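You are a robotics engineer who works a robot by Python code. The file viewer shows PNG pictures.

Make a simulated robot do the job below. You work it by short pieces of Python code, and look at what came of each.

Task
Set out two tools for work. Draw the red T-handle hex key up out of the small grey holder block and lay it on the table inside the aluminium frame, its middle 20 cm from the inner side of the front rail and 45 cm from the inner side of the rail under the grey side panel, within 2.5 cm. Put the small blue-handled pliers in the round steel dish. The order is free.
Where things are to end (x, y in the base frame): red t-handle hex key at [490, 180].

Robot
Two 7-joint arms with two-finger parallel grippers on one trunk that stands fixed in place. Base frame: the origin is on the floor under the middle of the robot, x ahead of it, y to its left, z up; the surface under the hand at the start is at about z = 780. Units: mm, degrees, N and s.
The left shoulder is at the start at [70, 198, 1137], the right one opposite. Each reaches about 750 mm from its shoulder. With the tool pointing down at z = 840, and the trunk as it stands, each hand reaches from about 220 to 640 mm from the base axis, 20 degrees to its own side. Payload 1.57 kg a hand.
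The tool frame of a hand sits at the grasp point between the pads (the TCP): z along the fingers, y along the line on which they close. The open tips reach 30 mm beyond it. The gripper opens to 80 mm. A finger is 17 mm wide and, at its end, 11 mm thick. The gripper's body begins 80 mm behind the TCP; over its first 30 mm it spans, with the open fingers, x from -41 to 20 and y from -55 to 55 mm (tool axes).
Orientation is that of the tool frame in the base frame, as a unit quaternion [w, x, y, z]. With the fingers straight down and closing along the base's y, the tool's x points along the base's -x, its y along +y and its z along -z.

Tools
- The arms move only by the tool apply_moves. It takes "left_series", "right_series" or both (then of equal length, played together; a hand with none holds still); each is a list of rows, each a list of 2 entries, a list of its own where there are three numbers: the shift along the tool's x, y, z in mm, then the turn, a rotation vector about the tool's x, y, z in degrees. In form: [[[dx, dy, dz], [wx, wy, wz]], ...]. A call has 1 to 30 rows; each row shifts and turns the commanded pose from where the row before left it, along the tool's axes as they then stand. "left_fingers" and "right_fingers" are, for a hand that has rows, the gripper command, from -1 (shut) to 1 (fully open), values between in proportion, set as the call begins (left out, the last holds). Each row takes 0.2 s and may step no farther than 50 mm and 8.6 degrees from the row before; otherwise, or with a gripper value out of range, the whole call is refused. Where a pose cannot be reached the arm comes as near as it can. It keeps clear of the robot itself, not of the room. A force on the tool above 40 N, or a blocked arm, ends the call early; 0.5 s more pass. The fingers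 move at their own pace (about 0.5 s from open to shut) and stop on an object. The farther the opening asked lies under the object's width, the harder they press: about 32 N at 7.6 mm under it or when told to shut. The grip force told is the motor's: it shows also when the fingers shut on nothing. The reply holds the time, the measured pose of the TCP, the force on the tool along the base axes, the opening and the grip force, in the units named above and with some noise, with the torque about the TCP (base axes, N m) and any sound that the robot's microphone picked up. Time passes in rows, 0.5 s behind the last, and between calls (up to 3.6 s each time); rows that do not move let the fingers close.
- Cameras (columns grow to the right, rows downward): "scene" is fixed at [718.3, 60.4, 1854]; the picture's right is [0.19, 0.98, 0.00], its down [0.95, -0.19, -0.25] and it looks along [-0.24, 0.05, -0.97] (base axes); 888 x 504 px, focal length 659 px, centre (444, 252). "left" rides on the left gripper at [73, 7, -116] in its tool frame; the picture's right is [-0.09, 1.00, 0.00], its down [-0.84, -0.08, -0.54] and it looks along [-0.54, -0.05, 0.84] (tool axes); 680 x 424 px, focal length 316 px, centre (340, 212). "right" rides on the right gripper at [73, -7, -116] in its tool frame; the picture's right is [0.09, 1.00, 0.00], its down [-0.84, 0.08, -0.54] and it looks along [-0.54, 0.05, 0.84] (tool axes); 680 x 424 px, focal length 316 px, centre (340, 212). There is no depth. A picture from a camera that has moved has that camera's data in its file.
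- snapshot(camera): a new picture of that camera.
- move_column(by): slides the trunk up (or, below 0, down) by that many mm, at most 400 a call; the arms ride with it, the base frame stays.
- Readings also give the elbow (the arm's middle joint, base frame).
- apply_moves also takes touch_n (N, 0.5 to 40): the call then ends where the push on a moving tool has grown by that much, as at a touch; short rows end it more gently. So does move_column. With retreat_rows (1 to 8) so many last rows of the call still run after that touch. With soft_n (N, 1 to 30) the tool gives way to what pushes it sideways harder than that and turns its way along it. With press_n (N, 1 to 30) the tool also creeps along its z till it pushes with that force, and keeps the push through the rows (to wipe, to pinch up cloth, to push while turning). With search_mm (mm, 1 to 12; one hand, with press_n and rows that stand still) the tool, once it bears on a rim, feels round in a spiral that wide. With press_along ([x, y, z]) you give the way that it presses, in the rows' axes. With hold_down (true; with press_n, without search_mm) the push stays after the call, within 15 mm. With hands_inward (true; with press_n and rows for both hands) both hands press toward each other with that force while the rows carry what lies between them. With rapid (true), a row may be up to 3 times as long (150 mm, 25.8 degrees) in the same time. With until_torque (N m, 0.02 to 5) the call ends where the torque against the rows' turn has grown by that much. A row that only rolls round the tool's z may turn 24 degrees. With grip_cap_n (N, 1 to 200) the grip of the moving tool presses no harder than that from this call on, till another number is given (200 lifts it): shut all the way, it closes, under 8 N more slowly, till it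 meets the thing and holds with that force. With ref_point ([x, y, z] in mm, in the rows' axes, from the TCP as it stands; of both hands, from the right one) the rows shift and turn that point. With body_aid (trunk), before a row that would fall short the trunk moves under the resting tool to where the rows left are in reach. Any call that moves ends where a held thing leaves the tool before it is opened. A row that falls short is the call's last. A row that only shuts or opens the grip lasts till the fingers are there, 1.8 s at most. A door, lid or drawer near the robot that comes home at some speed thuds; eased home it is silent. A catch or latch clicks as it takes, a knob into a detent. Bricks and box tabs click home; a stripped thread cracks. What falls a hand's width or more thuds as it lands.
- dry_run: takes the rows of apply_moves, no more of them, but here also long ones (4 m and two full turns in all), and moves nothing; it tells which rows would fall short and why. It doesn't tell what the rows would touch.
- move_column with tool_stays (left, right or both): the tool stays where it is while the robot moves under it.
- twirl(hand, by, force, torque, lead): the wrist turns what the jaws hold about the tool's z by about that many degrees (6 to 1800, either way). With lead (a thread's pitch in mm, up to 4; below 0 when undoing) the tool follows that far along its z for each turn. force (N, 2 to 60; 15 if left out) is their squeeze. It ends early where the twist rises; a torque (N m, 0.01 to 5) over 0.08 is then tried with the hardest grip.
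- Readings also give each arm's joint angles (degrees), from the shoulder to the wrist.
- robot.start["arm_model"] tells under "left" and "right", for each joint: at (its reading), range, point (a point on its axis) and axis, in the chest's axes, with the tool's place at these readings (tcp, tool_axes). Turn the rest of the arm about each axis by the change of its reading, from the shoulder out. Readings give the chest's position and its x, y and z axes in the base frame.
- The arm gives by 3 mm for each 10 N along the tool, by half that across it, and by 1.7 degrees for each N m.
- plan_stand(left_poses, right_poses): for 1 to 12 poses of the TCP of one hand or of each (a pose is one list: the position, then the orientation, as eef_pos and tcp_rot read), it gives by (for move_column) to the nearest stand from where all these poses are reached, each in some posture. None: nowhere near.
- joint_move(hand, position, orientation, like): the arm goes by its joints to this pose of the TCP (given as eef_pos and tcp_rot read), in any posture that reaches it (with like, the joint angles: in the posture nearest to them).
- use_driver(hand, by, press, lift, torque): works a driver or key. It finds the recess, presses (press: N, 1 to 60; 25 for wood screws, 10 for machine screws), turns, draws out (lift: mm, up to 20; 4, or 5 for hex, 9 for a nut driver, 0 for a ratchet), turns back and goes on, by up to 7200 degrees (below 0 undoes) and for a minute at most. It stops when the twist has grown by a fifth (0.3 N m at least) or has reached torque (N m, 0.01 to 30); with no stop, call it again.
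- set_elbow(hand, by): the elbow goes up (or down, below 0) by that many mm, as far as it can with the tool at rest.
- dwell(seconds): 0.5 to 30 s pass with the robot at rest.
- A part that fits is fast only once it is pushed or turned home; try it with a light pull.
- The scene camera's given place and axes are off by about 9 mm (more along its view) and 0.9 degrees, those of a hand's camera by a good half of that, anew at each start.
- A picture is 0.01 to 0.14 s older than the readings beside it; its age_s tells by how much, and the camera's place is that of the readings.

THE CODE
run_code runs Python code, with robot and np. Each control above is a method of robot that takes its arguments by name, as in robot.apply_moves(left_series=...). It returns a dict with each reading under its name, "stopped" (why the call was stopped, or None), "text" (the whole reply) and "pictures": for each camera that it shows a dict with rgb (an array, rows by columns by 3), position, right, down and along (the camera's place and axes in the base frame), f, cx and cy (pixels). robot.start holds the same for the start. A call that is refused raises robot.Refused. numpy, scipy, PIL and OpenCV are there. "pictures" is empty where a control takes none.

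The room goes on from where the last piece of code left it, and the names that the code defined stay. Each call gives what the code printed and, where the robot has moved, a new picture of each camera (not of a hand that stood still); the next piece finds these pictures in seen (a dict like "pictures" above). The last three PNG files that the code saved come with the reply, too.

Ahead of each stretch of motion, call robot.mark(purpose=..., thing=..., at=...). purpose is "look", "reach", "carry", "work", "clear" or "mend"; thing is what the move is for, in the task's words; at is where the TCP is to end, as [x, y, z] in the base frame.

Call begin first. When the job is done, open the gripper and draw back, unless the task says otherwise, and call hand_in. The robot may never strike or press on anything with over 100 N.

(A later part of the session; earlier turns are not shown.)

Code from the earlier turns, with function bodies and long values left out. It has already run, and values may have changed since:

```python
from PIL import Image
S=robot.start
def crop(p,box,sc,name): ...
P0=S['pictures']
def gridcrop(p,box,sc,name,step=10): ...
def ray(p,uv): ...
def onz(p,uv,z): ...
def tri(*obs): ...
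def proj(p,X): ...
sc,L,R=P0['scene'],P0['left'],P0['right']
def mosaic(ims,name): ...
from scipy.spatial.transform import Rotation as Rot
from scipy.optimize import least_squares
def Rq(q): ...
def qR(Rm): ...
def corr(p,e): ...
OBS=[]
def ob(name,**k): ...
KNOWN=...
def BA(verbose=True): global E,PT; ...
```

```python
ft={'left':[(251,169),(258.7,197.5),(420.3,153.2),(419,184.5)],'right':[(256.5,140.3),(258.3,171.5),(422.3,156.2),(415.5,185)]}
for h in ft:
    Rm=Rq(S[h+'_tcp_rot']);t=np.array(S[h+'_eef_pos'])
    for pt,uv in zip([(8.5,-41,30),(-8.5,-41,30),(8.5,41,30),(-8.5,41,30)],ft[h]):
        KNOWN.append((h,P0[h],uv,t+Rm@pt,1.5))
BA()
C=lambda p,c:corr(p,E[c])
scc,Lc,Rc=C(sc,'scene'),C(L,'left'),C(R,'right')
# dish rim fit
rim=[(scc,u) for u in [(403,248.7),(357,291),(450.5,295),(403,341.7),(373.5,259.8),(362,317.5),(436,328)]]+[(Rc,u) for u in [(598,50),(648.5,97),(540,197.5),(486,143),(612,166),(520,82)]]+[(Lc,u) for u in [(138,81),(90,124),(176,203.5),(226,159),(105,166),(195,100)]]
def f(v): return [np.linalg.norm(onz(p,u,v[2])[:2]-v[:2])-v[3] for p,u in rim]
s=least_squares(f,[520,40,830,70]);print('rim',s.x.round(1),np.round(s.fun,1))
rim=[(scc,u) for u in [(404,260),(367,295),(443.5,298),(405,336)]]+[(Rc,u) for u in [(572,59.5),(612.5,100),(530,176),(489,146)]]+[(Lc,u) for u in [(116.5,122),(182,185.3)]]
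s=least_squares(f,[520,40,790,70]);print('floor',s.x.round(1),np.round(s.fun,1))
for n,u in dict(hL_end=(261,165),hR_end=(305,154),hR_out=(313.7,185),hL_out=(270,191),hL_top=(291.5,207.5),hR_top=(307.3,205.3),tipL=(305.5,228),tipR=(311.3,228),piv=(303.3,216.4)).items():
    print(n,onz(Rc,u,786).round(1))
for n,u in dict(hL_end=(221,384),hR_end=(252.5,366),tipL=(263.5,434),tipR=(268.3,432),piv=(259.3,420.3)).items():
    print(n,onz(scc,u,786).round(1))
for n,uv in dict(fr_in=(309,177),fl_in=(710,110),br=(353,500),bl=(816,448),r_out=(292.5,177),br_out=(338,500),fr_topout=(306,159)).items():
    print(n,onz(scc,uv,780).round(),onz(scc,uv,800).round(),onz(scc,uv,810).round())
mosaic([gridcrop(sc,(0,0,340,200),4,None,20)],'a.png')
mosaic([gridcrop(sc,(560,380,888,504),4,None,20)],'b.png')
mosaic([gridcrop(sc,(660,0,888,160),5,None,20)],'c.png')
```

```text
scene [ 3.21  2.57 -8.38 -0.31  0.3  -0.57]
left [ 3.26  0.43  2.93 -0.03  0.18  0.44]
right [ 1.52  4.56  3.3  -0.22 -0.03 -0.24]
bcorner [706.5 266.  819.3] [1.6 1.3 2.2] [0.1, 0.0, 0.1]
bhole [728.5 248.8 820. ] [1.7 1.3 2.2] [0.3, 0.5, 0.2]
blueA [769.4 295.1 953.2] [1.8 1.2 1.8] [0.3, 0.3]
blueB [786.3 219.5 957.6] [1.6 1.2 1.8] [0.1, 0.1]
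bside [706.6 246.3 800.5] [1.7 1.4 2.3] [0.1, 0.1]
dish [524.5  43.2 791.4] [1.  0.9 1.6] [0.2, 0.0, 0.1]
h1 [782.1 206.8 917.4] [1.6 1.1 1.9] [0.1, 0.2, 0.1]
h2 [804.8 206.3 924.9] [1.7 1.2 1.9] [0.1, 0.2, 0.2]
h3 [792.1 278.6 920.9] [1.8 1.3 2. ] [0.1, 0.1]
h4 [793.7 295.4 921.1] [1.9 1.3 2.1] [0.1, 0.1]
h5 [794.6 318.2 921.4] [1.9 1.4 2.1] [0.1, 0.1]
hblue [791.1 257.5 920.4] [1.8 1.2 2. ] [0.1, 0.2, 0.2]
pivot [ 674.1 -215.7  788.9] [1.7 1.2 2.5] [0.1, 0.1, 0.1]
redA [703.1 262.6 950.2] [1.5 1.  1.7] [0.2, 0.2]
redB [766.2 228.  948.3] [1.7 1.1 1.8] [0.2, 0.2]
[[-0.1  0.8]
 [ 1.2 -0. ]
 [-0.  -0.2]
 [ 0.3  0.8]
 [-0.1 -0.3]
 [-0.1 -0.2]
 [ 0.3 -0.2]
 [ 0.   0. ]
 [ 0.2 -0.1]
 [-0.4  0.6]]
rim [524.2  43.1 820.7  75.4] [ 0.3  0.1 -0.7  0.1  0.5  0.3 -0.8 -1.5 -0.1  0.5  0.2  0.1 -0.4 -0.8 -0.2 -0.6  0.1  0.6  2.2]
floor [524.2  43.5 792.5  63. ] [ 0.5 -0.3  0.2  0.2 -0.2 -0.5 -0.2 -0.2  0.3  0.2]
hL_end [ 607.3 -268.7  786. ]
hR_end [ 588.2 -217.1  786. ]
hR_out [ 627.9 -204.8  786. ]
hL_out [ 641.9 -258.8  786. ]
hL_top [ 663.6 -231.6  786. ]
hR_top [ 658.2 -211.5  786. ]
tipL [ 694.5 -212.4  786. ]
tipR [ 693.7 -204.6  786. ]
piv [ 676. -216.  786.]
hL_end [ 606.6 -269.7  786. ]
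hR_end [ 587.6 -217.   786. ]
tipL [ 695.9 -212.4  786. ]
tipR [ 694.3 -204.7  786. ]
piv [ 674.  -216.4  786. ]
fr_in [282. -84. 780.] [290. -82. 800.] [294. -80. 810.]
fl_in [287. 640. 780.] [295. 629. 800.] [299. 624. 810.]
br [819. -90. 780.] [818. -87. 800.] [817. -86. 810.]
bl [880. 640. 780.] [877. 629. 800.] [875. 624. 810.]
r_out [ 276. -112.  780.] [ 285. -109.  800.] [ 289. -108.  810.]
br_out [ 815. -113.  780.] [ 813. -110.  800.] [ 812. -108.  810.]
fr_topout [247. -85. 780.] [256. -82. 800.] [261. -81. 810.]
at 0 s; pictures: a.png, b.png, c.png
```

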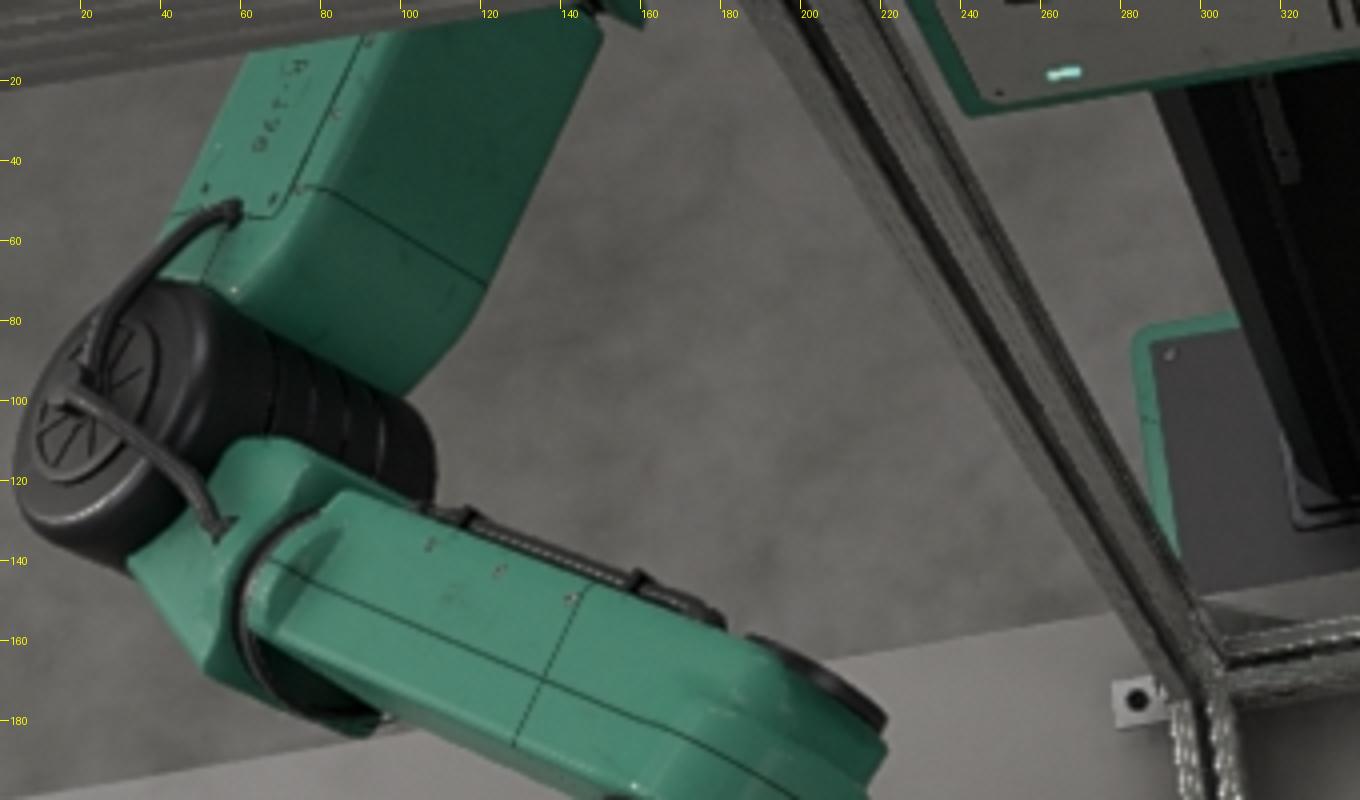

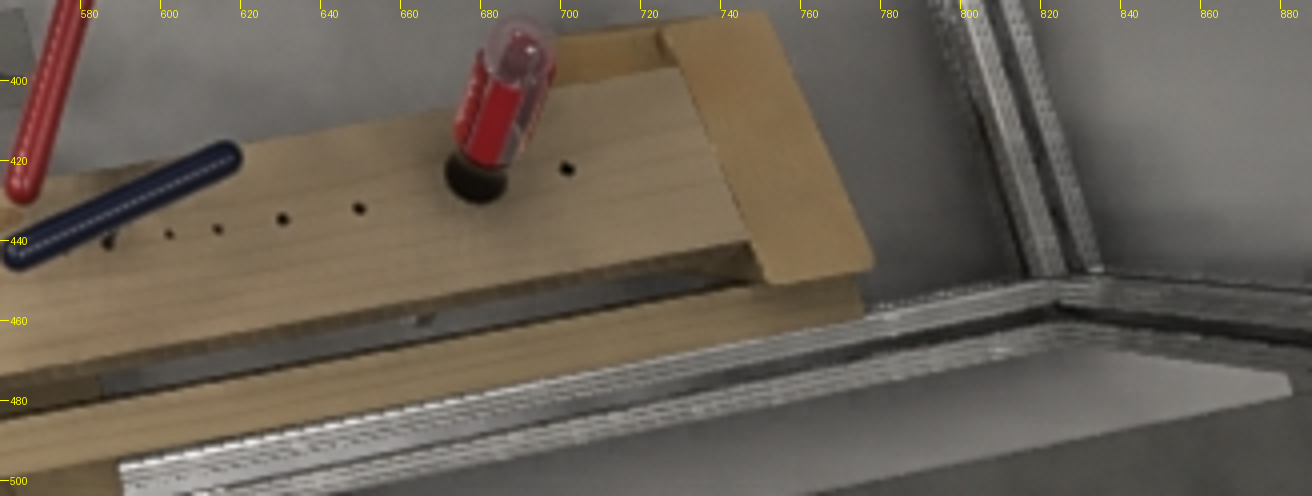

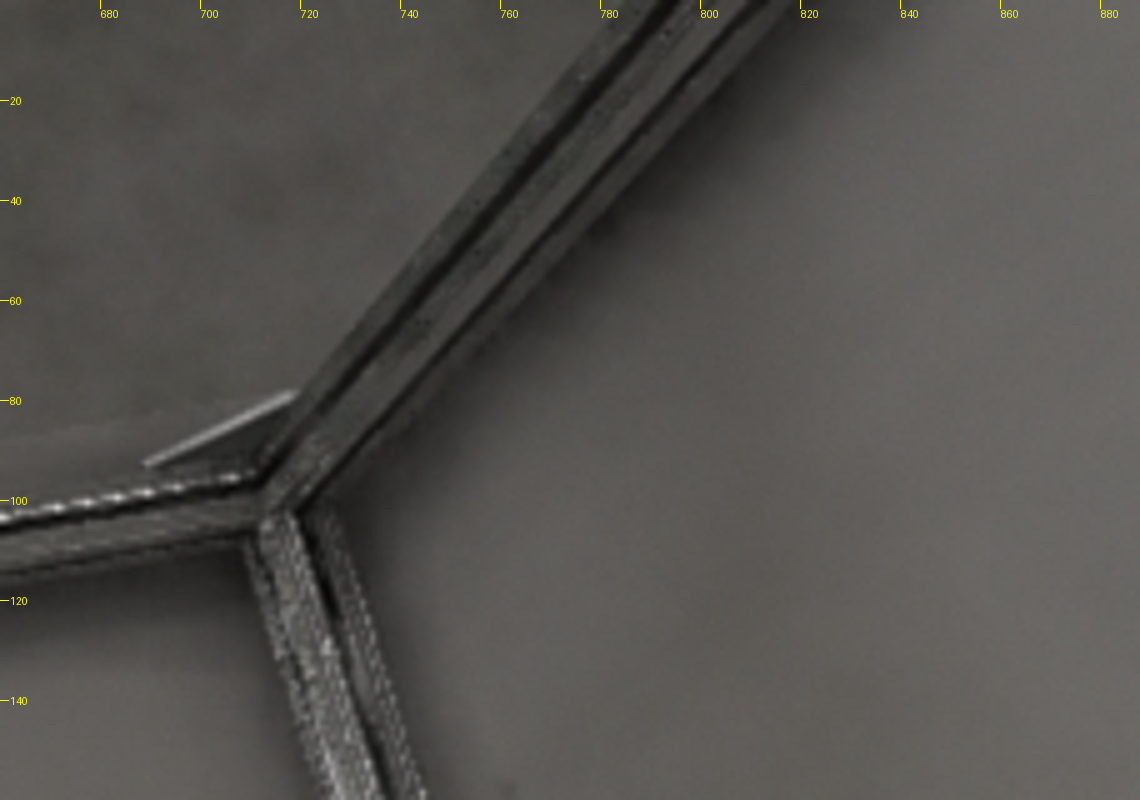

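```python
from scipy.spatial.transform import Slerp
AM=S['arm_model']
def fk(h,q,chest=np.array([3.3,-0.4,1136.9])):
    m=AM[h];T=np.eye(4);pts=[]
    for i in range(7):
        p=np.array(m['point'][i]);a=np.array(m['axis'][i]);a=a/np.linalg.norm(a)
        pts.append(T[:3,:3]@p+T[:3,3]+chest)
        Rm=Rot.from_rotvec(a*np.radians(q[i]-m['at'][i])).as_matrix()
        M=np.eye(4);M[:3,:3]=Rm;M[:3,3]=p-Rm@p;T=T@M
    return T[:3,:3]@np.array(m['tcp'])+T[:3,3]+chest,T[:3,:3]@np.array(m['tool_axes']).T,np.array(pts)
def ik(h,p,Rm,q0,chest=np.array([3.3,-0.4,1136.9])):
    rg=np.array(AM[h]['range']);q0=np.clip(q0,rg[:,0]+.01,rg[:,1]-.01)
    def f(q):
        t,Rr,_=fk(h,q,chest)
        return np.r_[t-p,3*np.degrees(Rot.from_matrix(Rr@Rm.T).as_rotvec()),0.05*(q-q0)]
    s=least_squares(f,q0,bounds=(rg[:,0],rg[:,1]));return s.x,np.linalg.norm(s.fun[:6])
def unit(v): v=np.array(v,float);return v/np.linalg.norm(v)
def hd(a,pitch=0):
    a,p=np.radians([a,pitch]);return np.array([np.cos(a)*np.cos(p),np.sin(a)*np.cos(p),-np.sin(p)])
def frame(z,y):
    z=unit(z);y=unit(y-z*(z@y));return np.stack([np.cross(y,z),y,z],1)
def rows_from(p0,R0,poses):
    rows=[]
    for p,Rm in poses:
        rows.append([(R0.T@(p-p0)).tolist(),np.degrees(Rot.from_matrix(R0.T@Rm).as_rotvec()).tolist()]);p0,R0=p,Rm
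    return rows
def line(p0,R0,p1,R1,n,ease=True):
    sl=Slerp([0,1],Rot.from_matrix([R0,R1]));out=[]
    for i in range(1,n+1):
        s=i/n
        if ease: s=0.5*s+0.5*(3*s*s-2*s**3)
        out.append((p0+(p1-p0)*s,sl(min(s,1)).as_matrix()))
    return out
def pose(r,h): return np.array(r[h+'_eef_pos'],float),Rq(r[h+'_tcp_rot'])
hax=unit(PT['redB']-PT['redA']);hc=(PT['redB']+PT['redA'])/2
pL,RL=pose(S,'left');pR,RR=pose(S,'right')
for head,pit in [(35,5),(40,5),(45,5),(45,10),(50,8)]:
    z=hd(head,pit);Rg=frame(z,np.cross(hax,z));g=hc-hax*19-z*23
    q=np.array(S['left_joint angles'])
    path=line(pL,RL,g-z*50,Rg,16)+line(g-z*50,Rg,g,Rg,3)
    for p,Rm in path: q,e=ik('left',p,Rm,q)
    print(head,pit,g.round(),q.round(),round(e,1),fk('left',q)[2][[3,5]].round().tolist())
    d=robot.dry_run(left_series=rows_from(pL,RL,path));print(d['text'])
print(d)
```

```text
35 5 [699. 241. 952.] [  81.   22. -123.   62.    5.  -74.   37.] 0.0 [[305.0, 271.0, 1087.0], [528.0, 121.0, 970.0]]
every row is in reach
40 5 [700. 240. 952.] [  81.   17. -125.   56.   12.  -76.   36.] 0.0 [[310.0, 248.0, 1084.0], [540.0, 105.0, 970.0]]
every row is in reach
45 5 [702. 238. 952.] [  80.   10. -127.   47.   19.  -77.   35.] 0.0 [[313.0, 220.0, 1078.0], [554.0, 90.0, 970.0]]
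every row is in reach
45 10 [702. 238. 954.] [  81.   13. -123.   51.   21.  -77.   32.] 0.0 [[314.0, 230.0, 1086.0], [556.0, 92.0, 990.0]]
every row is in reach
50 8 [703. 237. 953.] [  78.    3. -128.   36.   27.  -76.   30.] 0.0 [[312.0, 191.0, 1071.0], [570.0, 78.0, 982.0]]
every row is in reach
{'stopped': None, 'text': 'every row is in reach', 'every row is in reach': '', 'pictures': {}}
at 0 s; pictures: scene
```

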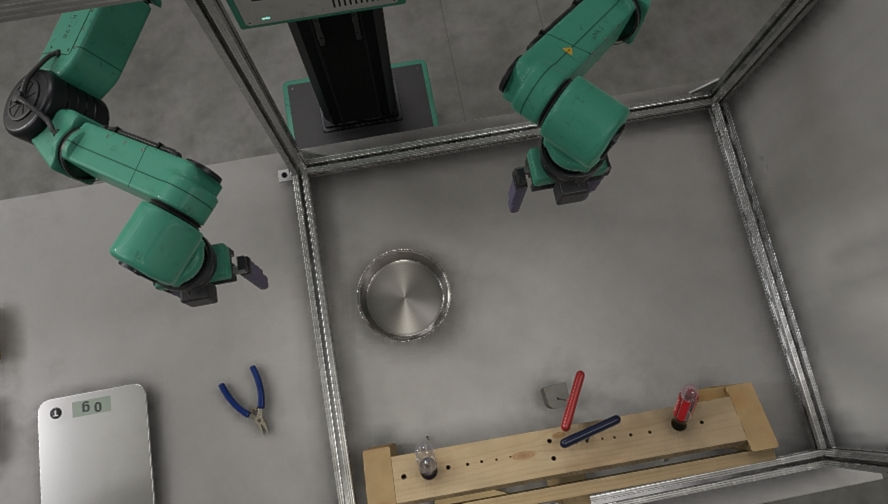

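```python
CMD={'left':(pL,RL),'right':(pR,RR)};LAST={}
def show(r,h):
    print({k:r[k] for k in r if k.startswith(h) or k in('stopped','clock','chest position') or 'sound' in k})
def go(h,path,fingers=None,**k):
    a={h+'_series':rows_from(*CMD[h],path)}
    if fingers is not None: a[h+'_fingers']=fingers
    r=robot.apply_moves(**a,**k)
    CMD[h]=path[-1] if not r['stopped'] else pose(r,h)
    LAST[h]=r;print(r['text'])
    p,Rm=pose(r,h);print('err',(p-path[-1][0]).round(1),np.degrees(Rot.from_matrix(Rm@path[-1][1].T).as_rotvec()).round(1))
    return r
zg=hd(45,5);Rg=frame(zg,np.cross(hax,zg));g=hc-hax*20-zg*23
print(Rg.round(2))
pre=g-zg*50
robot.mark(purpose='reach',thing='red T-handle hex key',at=g.round().tolist())
r=go('left',line(pL,RL,pre,Rg,16),fingers=-0.1)
```

```text
[[-0.71  0.06  0.7 ]
 [ 0.71  0.06  0.7 ]
 [ 0.    1.   -0.09]]
clock: 4.3
left_eef_pos: [665.6, 202.0, 956.6]
left_tcp_rot: [0.258, 0.281, 0.682, 0.625]
left_contact_force: [0.2, 0.4, -0.9]
left_wrist_torque: [0.02, 0.0, 0.0]
left_width: 36.0
left_finger_force: 0.2
left_joint angles: [84.4, 13.2, -126.8, 64.8, 19.0, -90.6, 37.0]
left_elbow: [317.8, 235.7, 1096.4]
right_eef_pos: [509.2, -184.0, 1015.8]
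right_tcp_rot: [-0.002, 0.001, 1.0, 0.0]
right_contact_force: [0.0, -1.1, -1.0]
right_wrist_torque: [-0.01, 0.02, 0.0]
right_width: 79.9
right_finger_force: 0.1
right_joint angles: [78.0, 38.7, -57.5, 95.3, 82.1, -115.4, 52.1]
right_elbow: [279.6, -335.9, 1109.1]
left joints allow a turn about the tool's z of: [220.0, -150.0]
trunk travel left (down, up): [-710.0, 230.0]
chest position: [3.9, 0.1, 1137.2]
chest axes: [[1.0, 0.0, -0.0033], [0.0, 1.0, 0.0004], [0.0033, -0.0004, 1.0]]
err [-0.1 -1.5  0.5] [-0.1 -0.1  0.2]
at 4 s; pictures: scene, left
```

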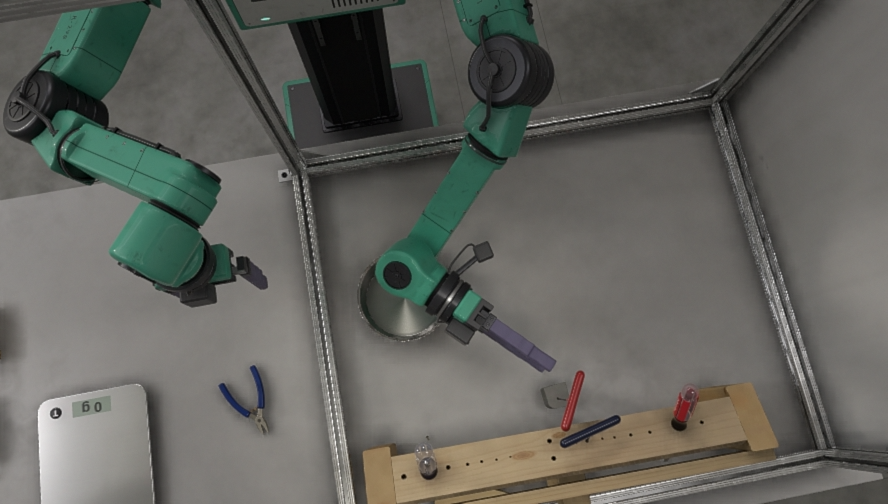

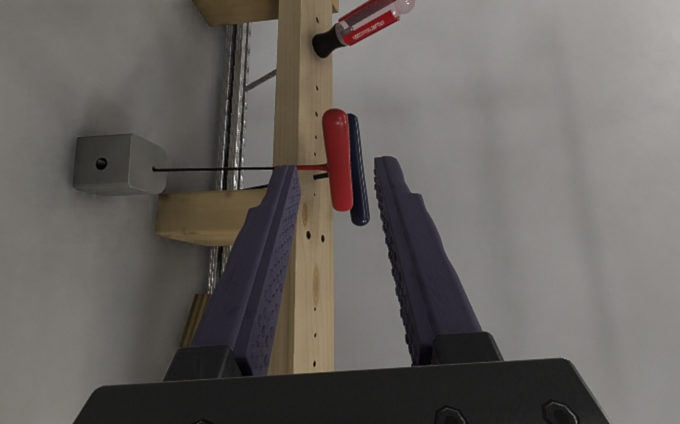

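```python
P1=dict(seen);L1=P1['left']
for n in ['redA','redB','bhole','bside','h1','h2','hblue','blueA','blueB']: print(n,proj(C(L1,'left'),PT[n]).round(1))
mosaic([gridcrop(L1,(270,95,400,255),6,None),gridcrop(L1,(65,120,185,210),6,None)],'a.png')
gridcrop(P1['scene'],(500,320,630,460),7,'b.png')
p,Rm=pose(r,'left');print(Rm.T@(L1['position']-p))
```

```text
redA [332.1 120. ]
redB [342.3 203. ]
bhole [153.7 169.1]
bside [101.3 162.9]
h1 [306.6 234.9]
h2 [321.  238.8]
hblue [313.  177.8]
blueA [347.6 122.9]
blueB [356.8 218.6]
[  72.83028642    4.89036567 -116.1051838 ]
at 4 s; pictures: a.png, b.png
```

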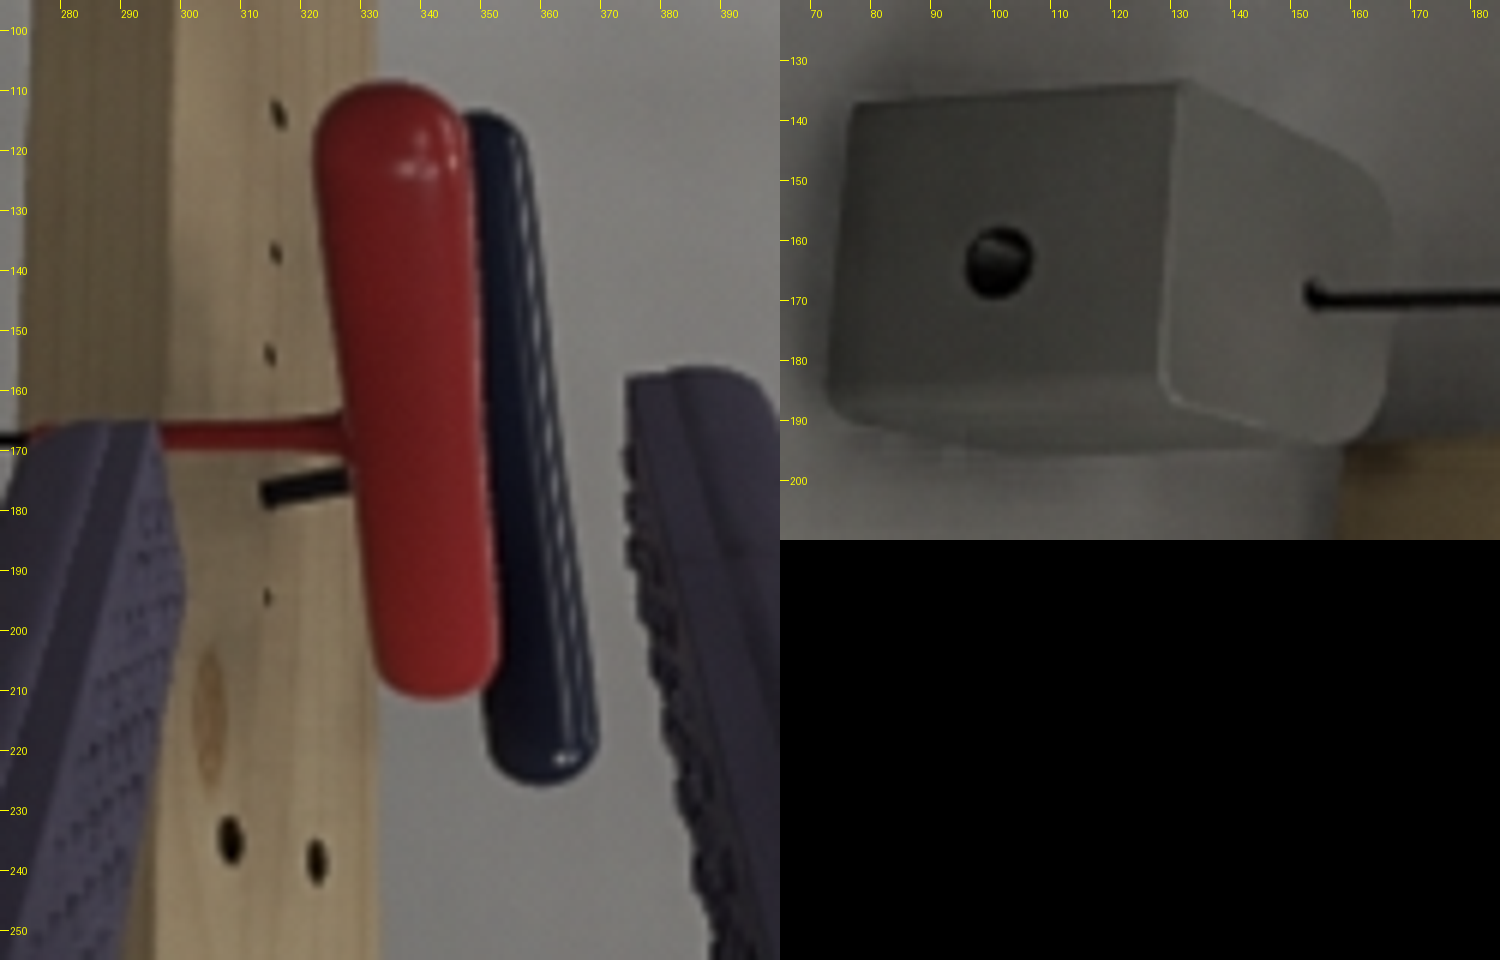

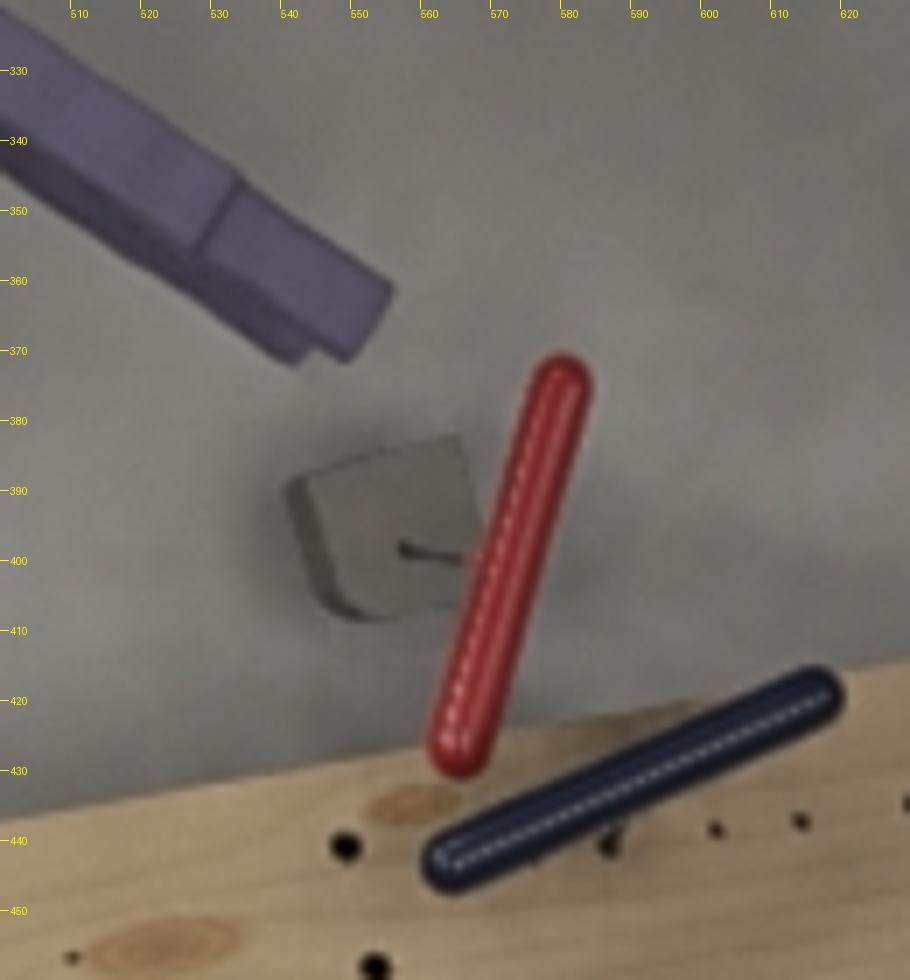

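```python
for n,uv,s in [('redA',(335.2,120.3),1),('redB',(342.6,203.3),1),('bhole',(154,169),.7),('bside',(101.5,163.7),.7),('h1',(308.5,235),.7),('h2',(322.8,238.6),.7),('hblue',(314.5,177.5),.7),('blueB',(360.3,218.3),1),('bcorner',(131.7,133.3),.7),('h3',(315,154),.7),('h4',(316,137.2),.7),('h5',(316.4,114),.7)]:
    OBS.append((n,'left',L1,uv,s))
BA()
hax=unit(PT['redB']-PT['redA']);hc=(PT['redB']+PT['redA'])/2
sh=unit(hc-PT['bhole']);print('hc',hc,'hax',hax,'shaft',sh,np.degrees(np.arcsin(sh@hax)))
o,d=ray(C(L1,'left'),(77.3,137));print('block foot',o+d*(PT['bcorner'][0]-o[0])/d[0])
g=hc-hax*20-zg*23;print(g,Rg.T@(g-pre))
print(proj(C(sc,'scene'),p+Rm@np.array([0,22,30])), 'seen tip ~ (553,366.5)')
```

```text
scene [ 3.82  1.48 -6.03 -0.37  0.23 -0.69]
left [ 3.4  -0.18  3.77 -0.19  0.1   0.45]
right [ 1.51  4.    3.09 -0.42  0.   -0.33]
bcorner [705.6 265.  820.7] [1.2 0.7 1. ] [0.2, 0.3, 0.2, 0.6]
bhole [727.6 248.3 821.4] [1.3 0.6 0.9] [0.2, 0.3, 0.3, 0.2]
blueA [768.  294.5 954.3] [1.3 0.7 0.9] [0.4, 0.3]
blueB [785.  219.1 959.3] [1.2 0.6 0.6] [0.1, 0.3, 1.3]
bside [705.9 245.5 802. ] [1.4 0.7 1.1] [0.3, 0.2, 0.2]
dish [524.8  43.1 791.8] [0.9 0.8 1.1] [0.2, 0.1, 0.1]
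h1 [780.9 206.5 918.9] [1.2 0.4 0.5] [0.0, 0.1, 0.1, 0.2]
h2 [803.5 206.1 926.3] [1.2 0.5 0.5] [0.1, 0.1, 0.1, 0.2]
h3 [790.7 278.3 922.1] [1.3 0.6 0.7] [0.2, 0.2, 0.5]
h4 [792.2 294.9 922.5] [1.3 0.6 0.7] [0.1, 0.1, 0.2]
h5 [793.  317.6 922.7] [1.3 0.6 0.7] [0.2, 0.2, 0.4]
hblue [789.7 257.  921.9] [1.2 0.5 0.6] [0.1, 0.3, 0.2, 0.0]
pivot [ 674.3 -215.3  790.1] [1.3 0.9 1.7] [0.2, 0.1, 0.0]
redA [702.  261.9 951.6] [1.  0.5 0.6] [0.2, 0.4, 0.9]
redB [765.3 227.7 948.9] [1.2 0.5 0.7] [0.2, 0.4, 0.6]
[[-0.1  0.7]
 [ 1.6  0.1]
 [-0.2 -0.1]
 [ 0.2  0.9]
 [ 0.4 -0.3]
 [ 0.3 -0.1]
 [ 0.3 -0.3]
 [-0.  -0.1]
 [ 0.1  0. ]
 [-0.6  0.7]]
hc [733.64549164 244.78464463 950.25651318] hax [ 0.87852535 -0.47616138 -0.0382564 ] shaft [ 0.04668051 -0.02756659  0.99852943] 0.9131051825621336
block foot [705.60159631 264.91712421 781.63199712]
[699.87341601 238.10630353 953.02622325] [ 0.30518098  1.14626348 48.69839674]
[554.08962965 368.32517994] seen tip ~ (553,366.5)
at 4 s; pictures: none, as the robot has not moved
```

```python
Rg2=frame(zg,np.cross(hax,zg))
g=hc-hax*20-zg*22.5
robot.mark(purpose='reach',thing='red T-handle hex key',at=g.round().tolist())
r=go('left',line(*CMD['left'],g,Rg2,5))
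if not r['stopped'] and np.linalg.norm(r['left_contact_force'])<3:
    r=go('left',[CMD['left']]*2,fingers=-1,grip_cap_n=20)
```

```text
clock: 5.7
left_eef_pos: [699.1, 235.8, 954.5]
left_tcp_rot: [0.254, 0.284, 0.678, 0.628]
left_contact_force: [0.1, -0.5, 0.6]
left_wrist_torque: [0.04, 0.02, -0.01]
left_width: 36.0
left_finger_force: 0.0
left_joint angles: [80.2, 11.7, -125.0, 50.0, 16.7, -80.0, 33.4]
left_elbow: [315.1, 228.3, 1080.1]
right_eef_pos: [509.3, -183.9, 1015.7]
right_tcp_rot: [-0.002, 0.001, 1.0, 0.0]
right_contact_force: [0.9, 0.4, -0.1]
right_wrist_torque: [-0.02, 0.01, 0.02]
right_width: 79.9
right_finger_force: 0.1
right_joint angles: [77.9, 38.8, -57.5, 95.5, 82.0, -115.3, 52.1]
right_elbow: [277.1, -336.4, 1108.4]
left joints allow a turn about the tool's z of: [210.0, -150.0]
trunk travel left (down, up): [-710.0, 230.0]
chest position: [5.0, -0.4, 1135.8]
chest axes: [[1.0, 0.0, -0.0036], [0.0, 1.0, 0.0002], [0.0036, -0.0002, 1.0]]
err [-1.1 -2.7  1.5] [ 0.2 -0.3  0.3]
clock: 7.2
left_eef_pos: [699.1, 236.8, 953.9]
left_tcp_rot: [0.253, 0.288, 0.678, 0.627]
left_contact_force: [0.5, 0.6, 0.5]
left_mean force: [-0.18, -0.18, -0.02]
left_wrist_torque: [0.02, 0.01, 0.01]
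left_width: 14.4
left_finger_force: 18.1
left_joint angles: [80.5, 12.3, -124.9, 51.0, 16.4, -80.0, 33.1]
left_elbow: [311.3, 228.1, 1079.6]
right_eef_pos: [509.3, -184.0, 1015.7]
right_tcp_rot: [-0.002, 0.001, 1.0, 0.0]
right_contact_force: [1.1, 0.4, -0.6]
right_mean force: [0.07, 0.08, 0.32]
right_wrist_torque: [-0.03, 0.0, -0.02]
right_width: 79.9
right_finger_force: 0.1
right_joint angles: [77.9, 38.8, -57.5, 95.5, 82.0, -115.3, 52.1]
right_elbow: [277.1, -336.4, 1108.4]
left joints allow a turn about the tool's z of: [210.0, -150.0]
trunk travel left (down, up): [-710.0, 230.0]
chest position: [5.0, -0.5, 1135.8]
chest axes: [[1.0, 0.0, -0.0035], [0.0, 1.0, 0.0004], [0.0035, -0.0004, 1.0]]
err [-1.1 -1.7  0.9] [ 0.2  0.1 -0. ]
at 7 s; pictures: scene, left
```

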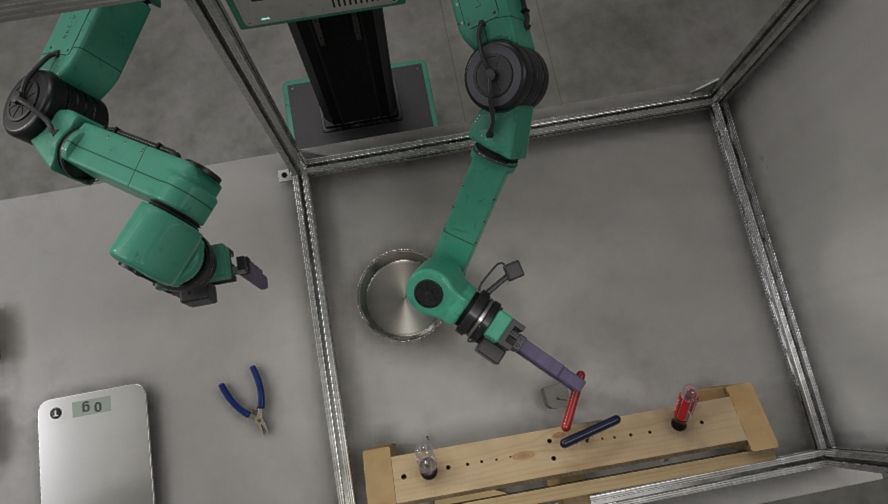

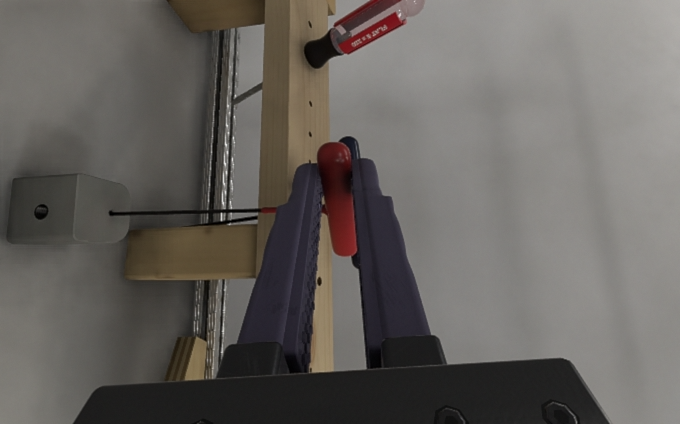

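```python
P2=dict(seen);pG,RG=pose(r,'left')
up=unit(sh+np.array([0,0,1.]))
p0,R0=CMD['left'];p1=p0+up*60
path=line(p0,R0,p1,R0,6)
print(robot.dry_run(left_series=rows_from(p0,R0,path))['text'])
robot.mark(purpose='work',thing='red T-handle hex key',at=p1.round().tolist())
r=go('left',path,touch_n=6)
```

```text
every row is in reach
clock: 10.0
left_eef_pos: [700.3, 234.8, 1015.4]
left_tcp_rot: [0.253, 0.288, 0.678, 0.627]
left_contact_force: [0.1, 0.0, -0.3]
left_wrist_torque: [0.01, 0.0, 0.02]
left_width: 14.4
left_finger_force: 18.3
left_joint angles: [87.2, 16.5, -120.3, 59.3, 16.5, -83.2, 26.7]
left_elbow: [312.6, 248.1, 1111.0]
right_eef_pos: [509.2, -183.9, 1015.8]
right_tcp_rot: [-0.002, 0.001, 1.0, 0.0]
right_contact_force: [0.1, 0.1, -0.2]
right_wrist_torque: [0.0, -0.02, 0.04]
right_width: 79.9
right_finger_force: 0.0
right_joint angles: [77.9, 38.8, -57.5, 95.5, 82.0, -115.3, 52.1]
right_elbow: [277.1, -336.4, 1108.4]
left joints allow a turn about the tool's z of: [210.0, -160.0]
trunk travel left (down, up): [-710.0, 230.0]
chest position: [4.9, -0.4, 1135.8]
chest axes: [[1.0, 0.0, -0.0035], [0.0, 1.0, 0.0002], [0.0035, -0.0002, 1.0]]
err [-1.3 -2.8  2.4] [ 0.2  0.1 -0. ]
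at 10 s; pictures: scene, left
```

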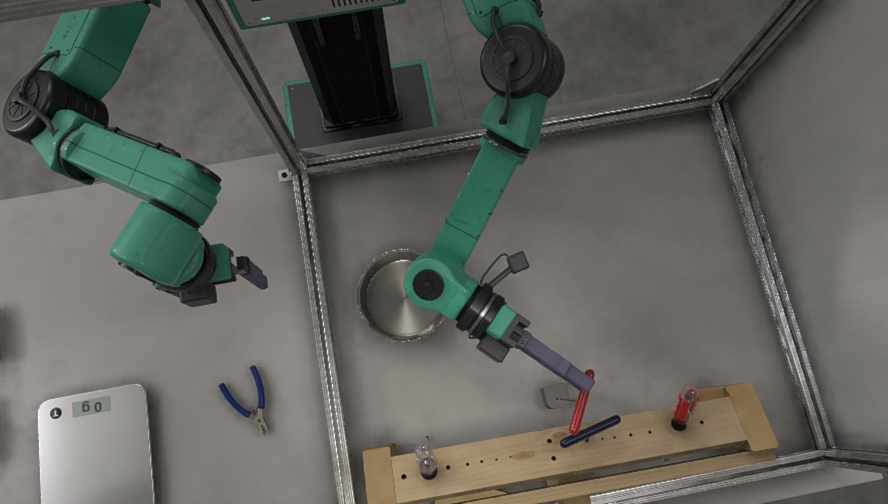

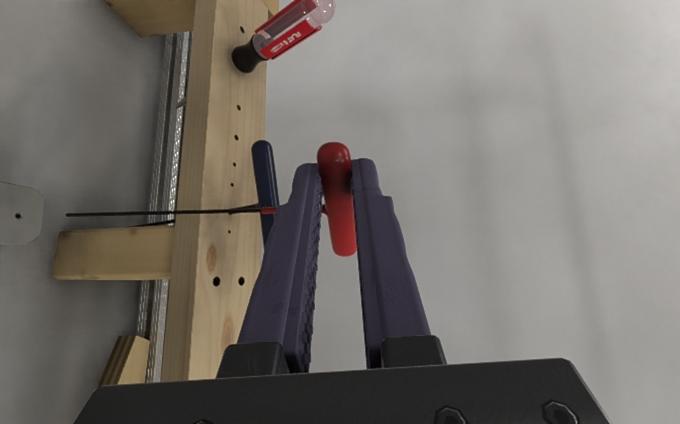

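```python
P3=dict(seen);p3,R3=pose(r,'left')
mosaic([gridcrop(P3['scene'],(530,360,620,450),8,None),gridcrop(P3['left'],(0,185,90,245),8,None),gridcrop(P3['left'],(305,135,375,265),5,None)],'a.png')
hc_t=RG.T@(hc-pG);hax_t=RG.T@hax;sh_t=RG.T@sh
print(hc_t,hax_t,sh_t)
for n,X in [('A',hc_t-36*hax_t),('B',hc_t+36*hax_t)]+[(l,hc_t-l*sh_t) for l in (150,155,160,165)]:
    print(n,proj(C(P3['left'],'left'),p3+R3@X).round(1),proj(C(P3['scene'],'scene'),p3+R3@X).round(1))
print(proj(C(P3['left'],'left'),PT['bhole']))
```

```text
[-18.80311785  -0.71762342  30.27124567] [-0.95805418  0.003591    0.28656465] [-0.03441191  0.99681602 -0.07192798]
A [328.2 155.3] [588.9 373. ]
B [342.8 246.1] [573.7 428.9]
150 [ 76.5 213. ] [561.8 397.9]
155 [ 68.5 213.2] [561.3 397.8]
160 [ 60.6 213.3] [560.7 397.7]
165 [ 52.6 213.5] [560.2 397.6]
[ 15.94259854 214.24798477]
at 10 s; pictures: a.png
```

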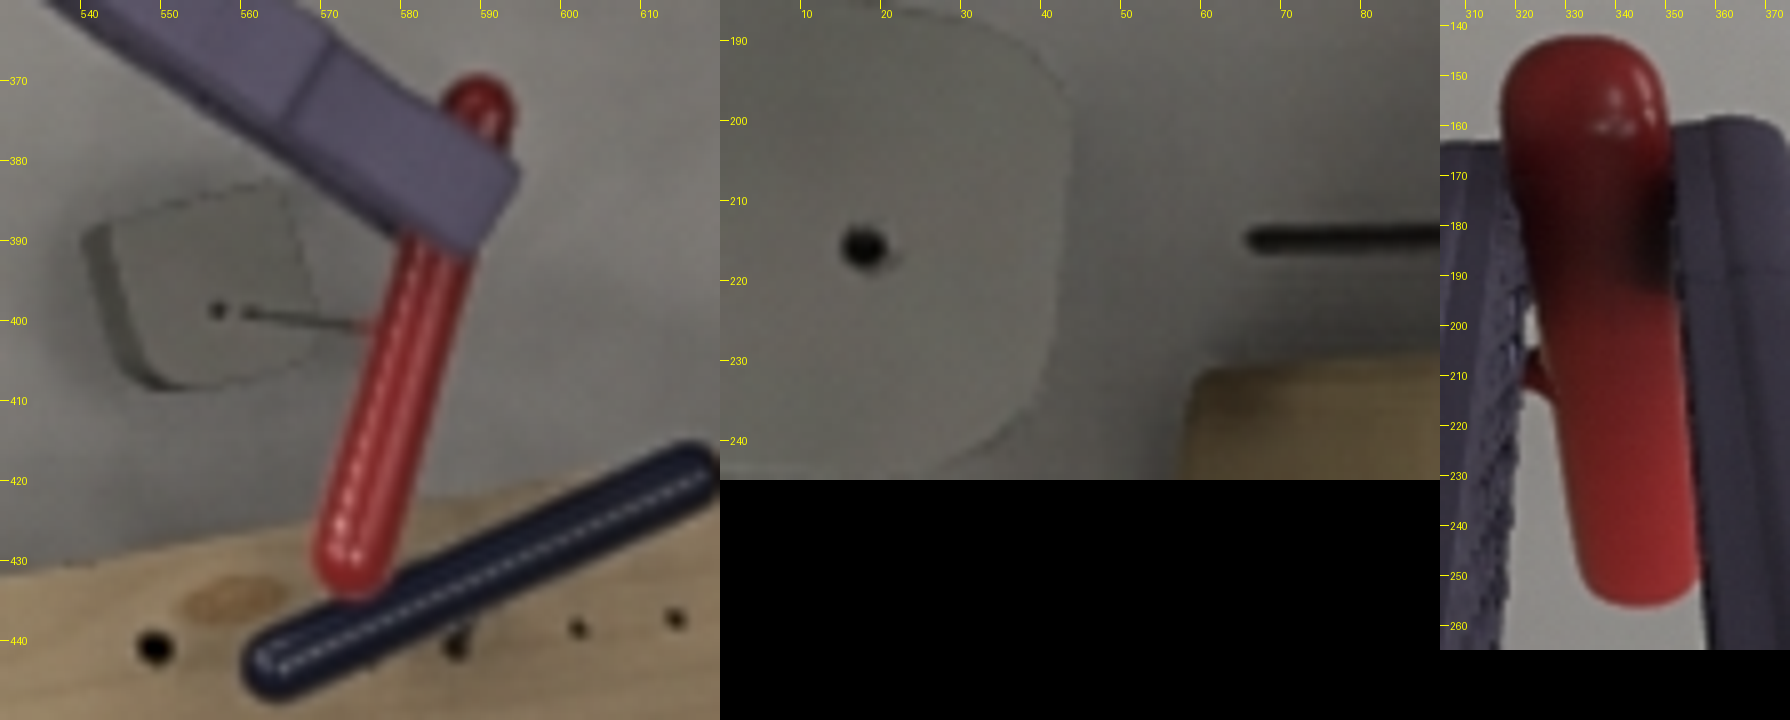

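```python
ZT=781.5
def bez(pts,R0,R1,n,rot_end=1.0,rot_start=0.0):
    from math import comb
    pts=np.array(pts,float);k=len(pts)-1
    B=lambda s:sum(comb(k,i)*s**i*(1-s)**(k-i)*pts[i] for i in range(k+1))
    ss=np.linspace(0,1,200);X=np.array([B(s) for s in ss]);al=np.r_[0,np.cumsum(np.linalg.norm(np.diff(X,axis=0),axis=1))];al/=al[-1]
    sl=Slerp([0,1],Rot.from_matrix([R0,R1]));out=[]
    for i in range(1,n+1):
        s=i/n;s=0.4*s+0.6*(3*s*s-2*s**3)
        out.append((B(np.interp(s,al,ss)),sl(np.clip((s-rot_start)/(rot_end-rot_start),0,1)).as_matrix()))
    return out
def stepmax(h,path):
    rw=np.array(rows_from(*CMD[h],path));return np.linalg.norm(rw,axis=2).max(0).round(1)
hc_t[1]=0
s_t=unit(sh_t-hax_t*(sh_t@hax_t));Kt=np.stack([hax_t,s_t,np.cross(hax_t,s_t)],1)
phi=35;sw=hd(phi,-2.8);hw=hd(phi-90);Kw=np.stack([hw,sw,np.cross(hw,sw)],1)
Rp=Kw@Kt.T
mid_t=hc_t-75.5*sh_t
pp=np.array([490,180,0.])-Rp@mid_t
corners=np.array([[x,y,30] for x in(-8.5,8.5) for y in(-18,18)])
pp[2]=ZT+0.7-(corners@Rp.T)[:,2].min()
keypts=np.array([hc_t-42*hax_t,hc_t+42*hax_t,hc_t-158*sh_t])
print(pp,Rp.round(2),(pp+keypts@Rp.T).round(1))
p0,R0=CMD['left'];ph=pp+[0,0,18]
path=bez([p0,p0+[-70,0,0],ph+[0,0,110],ph],R0,Rp,19,rot_end=0.95)
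print(stepmax('left',path));q=np.array(r['left_joint angles'])
for p_,R_ in path:
    q,e=ik('left',p_,R_,q);print(p_.round(),(p_+keypts@R_.T)[2].round(),q.round(),round(e,1),fk('left',q)[2][[3,5]].round().tolist())
print(robot.dry_run(left_series=rows_from(p0,R0,path+[(pp,Rp)]))['text'])
```

```text
[537.80476459 244.58580194 813.90338108] [[-0.55  0.82  0.14]
 [ 0.78  0.57 -0.25]
 [-0.29 -0.03 -0.96]] [[528.4 256.7 790.3]
 [576.5 187.9 790.3]
 [421.8 133.8 782.6]]
[18.4  6.5]
[ 695.  238. 1013.] [718. 244. 851.] [  88.   19. -119.   63.   17.  -83.   26.] 0.0 [[314.0, 255.0, 1115.0], [546.0, 92.0, 1040.0]]
[ 685.  238. 1012.] [703. 237. 849.] [  89.   22. -117.   69.   19.  -84.   25.] 0.0 [[310.0, 270.0, 1121.0], [536.0, 95.0, 1050.0]]
[ 674.  238. 1010.] [684. 228. 847.] [  90.   26. -115.   76.   20.  -85.   24.] 0.0 [[305.0, 285.0, 1127.0], [525.0, 100.0, 1062.0]]
[ 661.  238. 1006.] [663. 219. 844.] [  91.   30. -113.   83.   23.  -85.   23.] 0.0 [[299.0, 301.0, 1131.0], [513.0, 107.0, 1074.0]]
[ 648.  239. 1001.] [639. 208. 840.] [  92.   34. -111.   89.   26.  -85.   22.] 0.0 [[291.0, 317.0, 1135.0], [501.0, 115.0, 1086.0]]
[633. 239. 993.] [614. 198. 837.] [  92.   38. -109.   95.   30.  -85.   20.] 0.0 [[282.0, 332.0, 1137.0], [490.0, 126.0, 1097.0]]
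[619. 240. 984.] [588. 187. 833.] [  92.   42. -107.   99.   34.  -83.   19.] 0.0 [[273.0, 346.0, 1138.0], [480.0, 139.0, 1106.0]]
[604. 241. 974.] [562. 176. 829.] [  92.   46. -106.  103.   39.  -82.   17.] 0.0 [[263.0, 359.0, 1138.0], [473.0, 153.0, 1112.0]]
[591. 241. 961.] [537. 167. 826.] [  92.   50. -104.  106.   44.  -79.   15.] 0.0 [[252.0, 371.0, 1138.0], [468.0, 169.0, 1115.0]]
[579. 242. 948.] [513. 158. 823.] [  91.   53. -102.  108.   50.  -76.   12.] 0.0 [[243.0, 380.0, 1136.0], [466.0, 186.0, 1115.0]]
[568. 243. 933.] [492. 151. 821.] [  91.   55. -101.  109.   56.  -73.    9.] 0.0 [[234.0, 388.0, 1134.0], [466.0, 204.0, 1112.0]]
[559. 243. 918.] [473. 145. 819.] [  90.   57. -100.  108.   62.  -70.    5.] 0.0 [[228.0, 393.0, 1132.0], [469.0, 222.0, 1106.0]]
[552. 244. 902.] [458. 140. 818.] [ 88.  58. -99. 106.  68. -68.   0.] 0.0 [[224.0, 396.0, 1129.0], [474.0, 239.0, 1097.0]]
[546. 244. 887.] [445. 137. 816.] [ 87.  59. -98. 103.  75. -66.  -5.] 0.0 [[223.0, 397.0, 1126.0], [481.0, 255.0, 1086.0]]
[542. 244. 873.] [435. 135. 815.] [ 85.  58. -97. 100.  81. -64. -11.] 0.0 [[224.0, 396.0, 1122.0], [490.0, 270.0, 1074.0]]
[540. 244. 860.] [428. 134. 815.] [ 84.  57. -96.  96.  87. -64. -16.] 0.0 [[227.0, 393.0, 1118.0], [498.0, 283.0, 1062.0]]
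[539. 245. 848.] [423. 134. 814.] [ 82.  56. -95.  91.  92. -64. -21.] 0.0 [[232.0, 389.0, 1113.0], [507.0, 295.0, 1050.0]]
[538. 245. 839.] [422. 134. 808.] [ 81.  55. -95.  89.  93. -63. -23.] 0.0 [[233.0, 387.0, 1110.0], [509.0, 297.0, 1040.0]]
[538. 245. 832.] [422. 134. 801.] [ 80.  55. -95.  89.  93. -62. -23.] 0.0 [[234.0, 386.0, 1108.0], [508.0, 297.0, 1033.0]]
every row is in reach
at 10 s; pictures: scene
```

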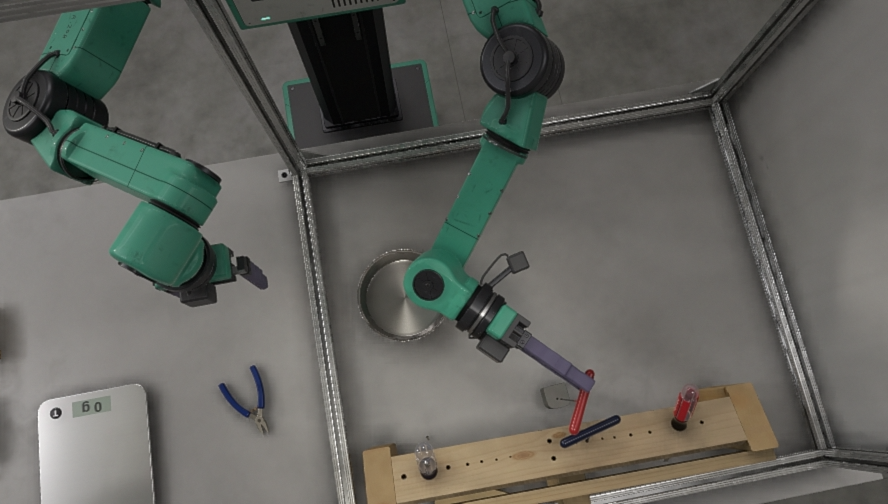

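```python
robot.mark(purpose='carry',thing='red T-handle hex key',at=pp.round().tolist())
r=go('left',path)
```

```text
clock: 14.8
left_eef_pos: [536.6, 243.7, 832.7]
left_tcp_rot: [0.12, 0.456, 0.878, -0.08]
left_contact_force: [-0.4, -0.1, 0.2]
left_wrist_torque: [0.03, 0.0, 0.01]
left_width: 14.4
left_finger_force: 17.3
left_joint angles: [80.9, 55.7, -95.1, 90.9, 92.2, -62.4, -21.5]
left_elbow: [228.3, 388.4, 1108.4]
right_eef_pos: [508.2, -184.4, 1014.4]
right_tcp_rot: [-0.002, 0.001, 1.0, -0.001]
right_contact_force: [0.1, 0.6, 0.1]
right_wrist_torque: [0.0, -0.02, 0.02]
right_width: 79.9
right_finger_force: 0.0
right_joint angles: [78.0, 38.7, -57.5, 95.3, 82.0, -115.4, 52.0]
right_elbow: [281.0, -334.8, 1109.3]
left joints allow a turn about the tool's z of: [150.0, -190.0]
trunk travel left (down, up): [-710.0, 230.0]
chest position: [3.4, -0.3, 1136.0]
chest axes: [[1.0, 0.0, -0.0031], [0.0, 1.0, -0.0004], [0.0031, 0.0004, 1.0]]
err [-1.2 -0.9  0.8] [0.1 0.1 0.1]
at 15 s; pictures: scene, left
```

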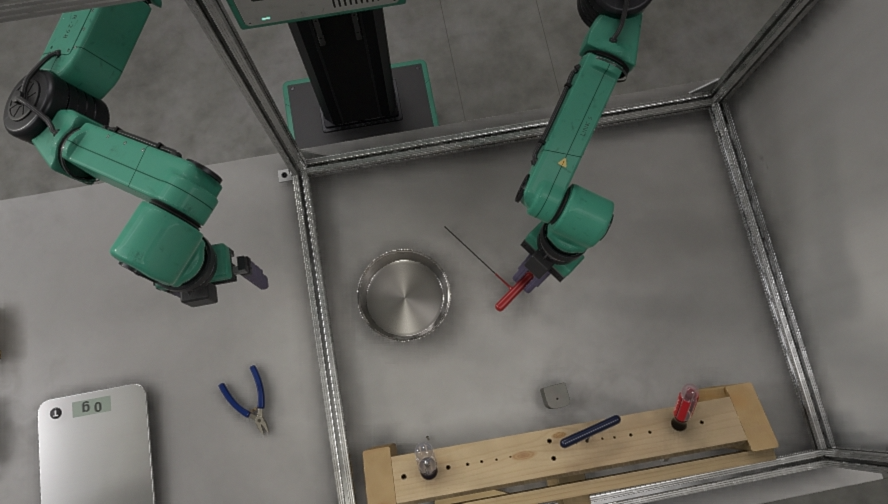

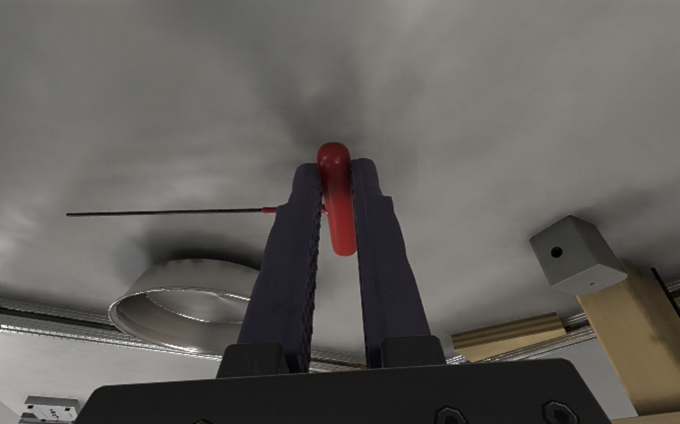

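```python
P4=dict(seen)
p0,R0=CMD['left']
path=[(pp+[0.8,0.6,dz],Rp) for dz in (13,8,4,2,0.5,-1,-2,-3)]
r=go('left',path,touch_n=2)
p,Rm=pose(r,'left');print('lowest',(p+corners@Rm.T)[:,2].min(),'mid',p+Rm@mid_t)
```

```text
clock: 16.9
left_eef_pos: [537.6, 243.6, 812.7]
left_tcp_rot: [0.122, 0.455, 0.878, -0.081]
left_contact_force: [0.3, -0.3, 0.1]
left_wrist_torque: [-0.15, 0.13, 0.02]
left_width: 14.5
left_finger_force: 18.0
left_joint angles: [78.3, 54.4, -95.4, 88.5, 91.5, -59.9, -22.6]
left_elbow: [235.2, 385.2, 1099.8]
right_eef_pos: [508.1, -184.5, 1014.4]
right_tcp_rot: [-0.002, 0.001, 1.0, -0.001]
right_contact_force: [-0.1, 0.5, -1.0]
right_wrist_torque: [-0.02, 0.04, -0.01]
right_width: 79.9
right_finger_force: 0.1
right_joint angles: [78.0, 38.7, -57.5, 95.3, 82.0, -115.4, 52.0]
right_elbow: [281.0, -334.8, 1109.3]
left joints allow a turn about the tool's z of: [150.0, -190.0]
trunk travel left (down, up): [-710.0, 230.0]
chest position: [3.3, -0.4, 1136.0]
chest axes: [[1.0, 0.0, -0.0031], [0.0, 1.0, -0.0002], [0.0031, 0.0002, 1.0]]
err [-1.  -1.6  1.8] [-0.1  0.   0.2]
lowest 780.9761914196572 mid [489.97023801 178.82705553 785.55037648]
at 17 s; pictures: scene, left
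```

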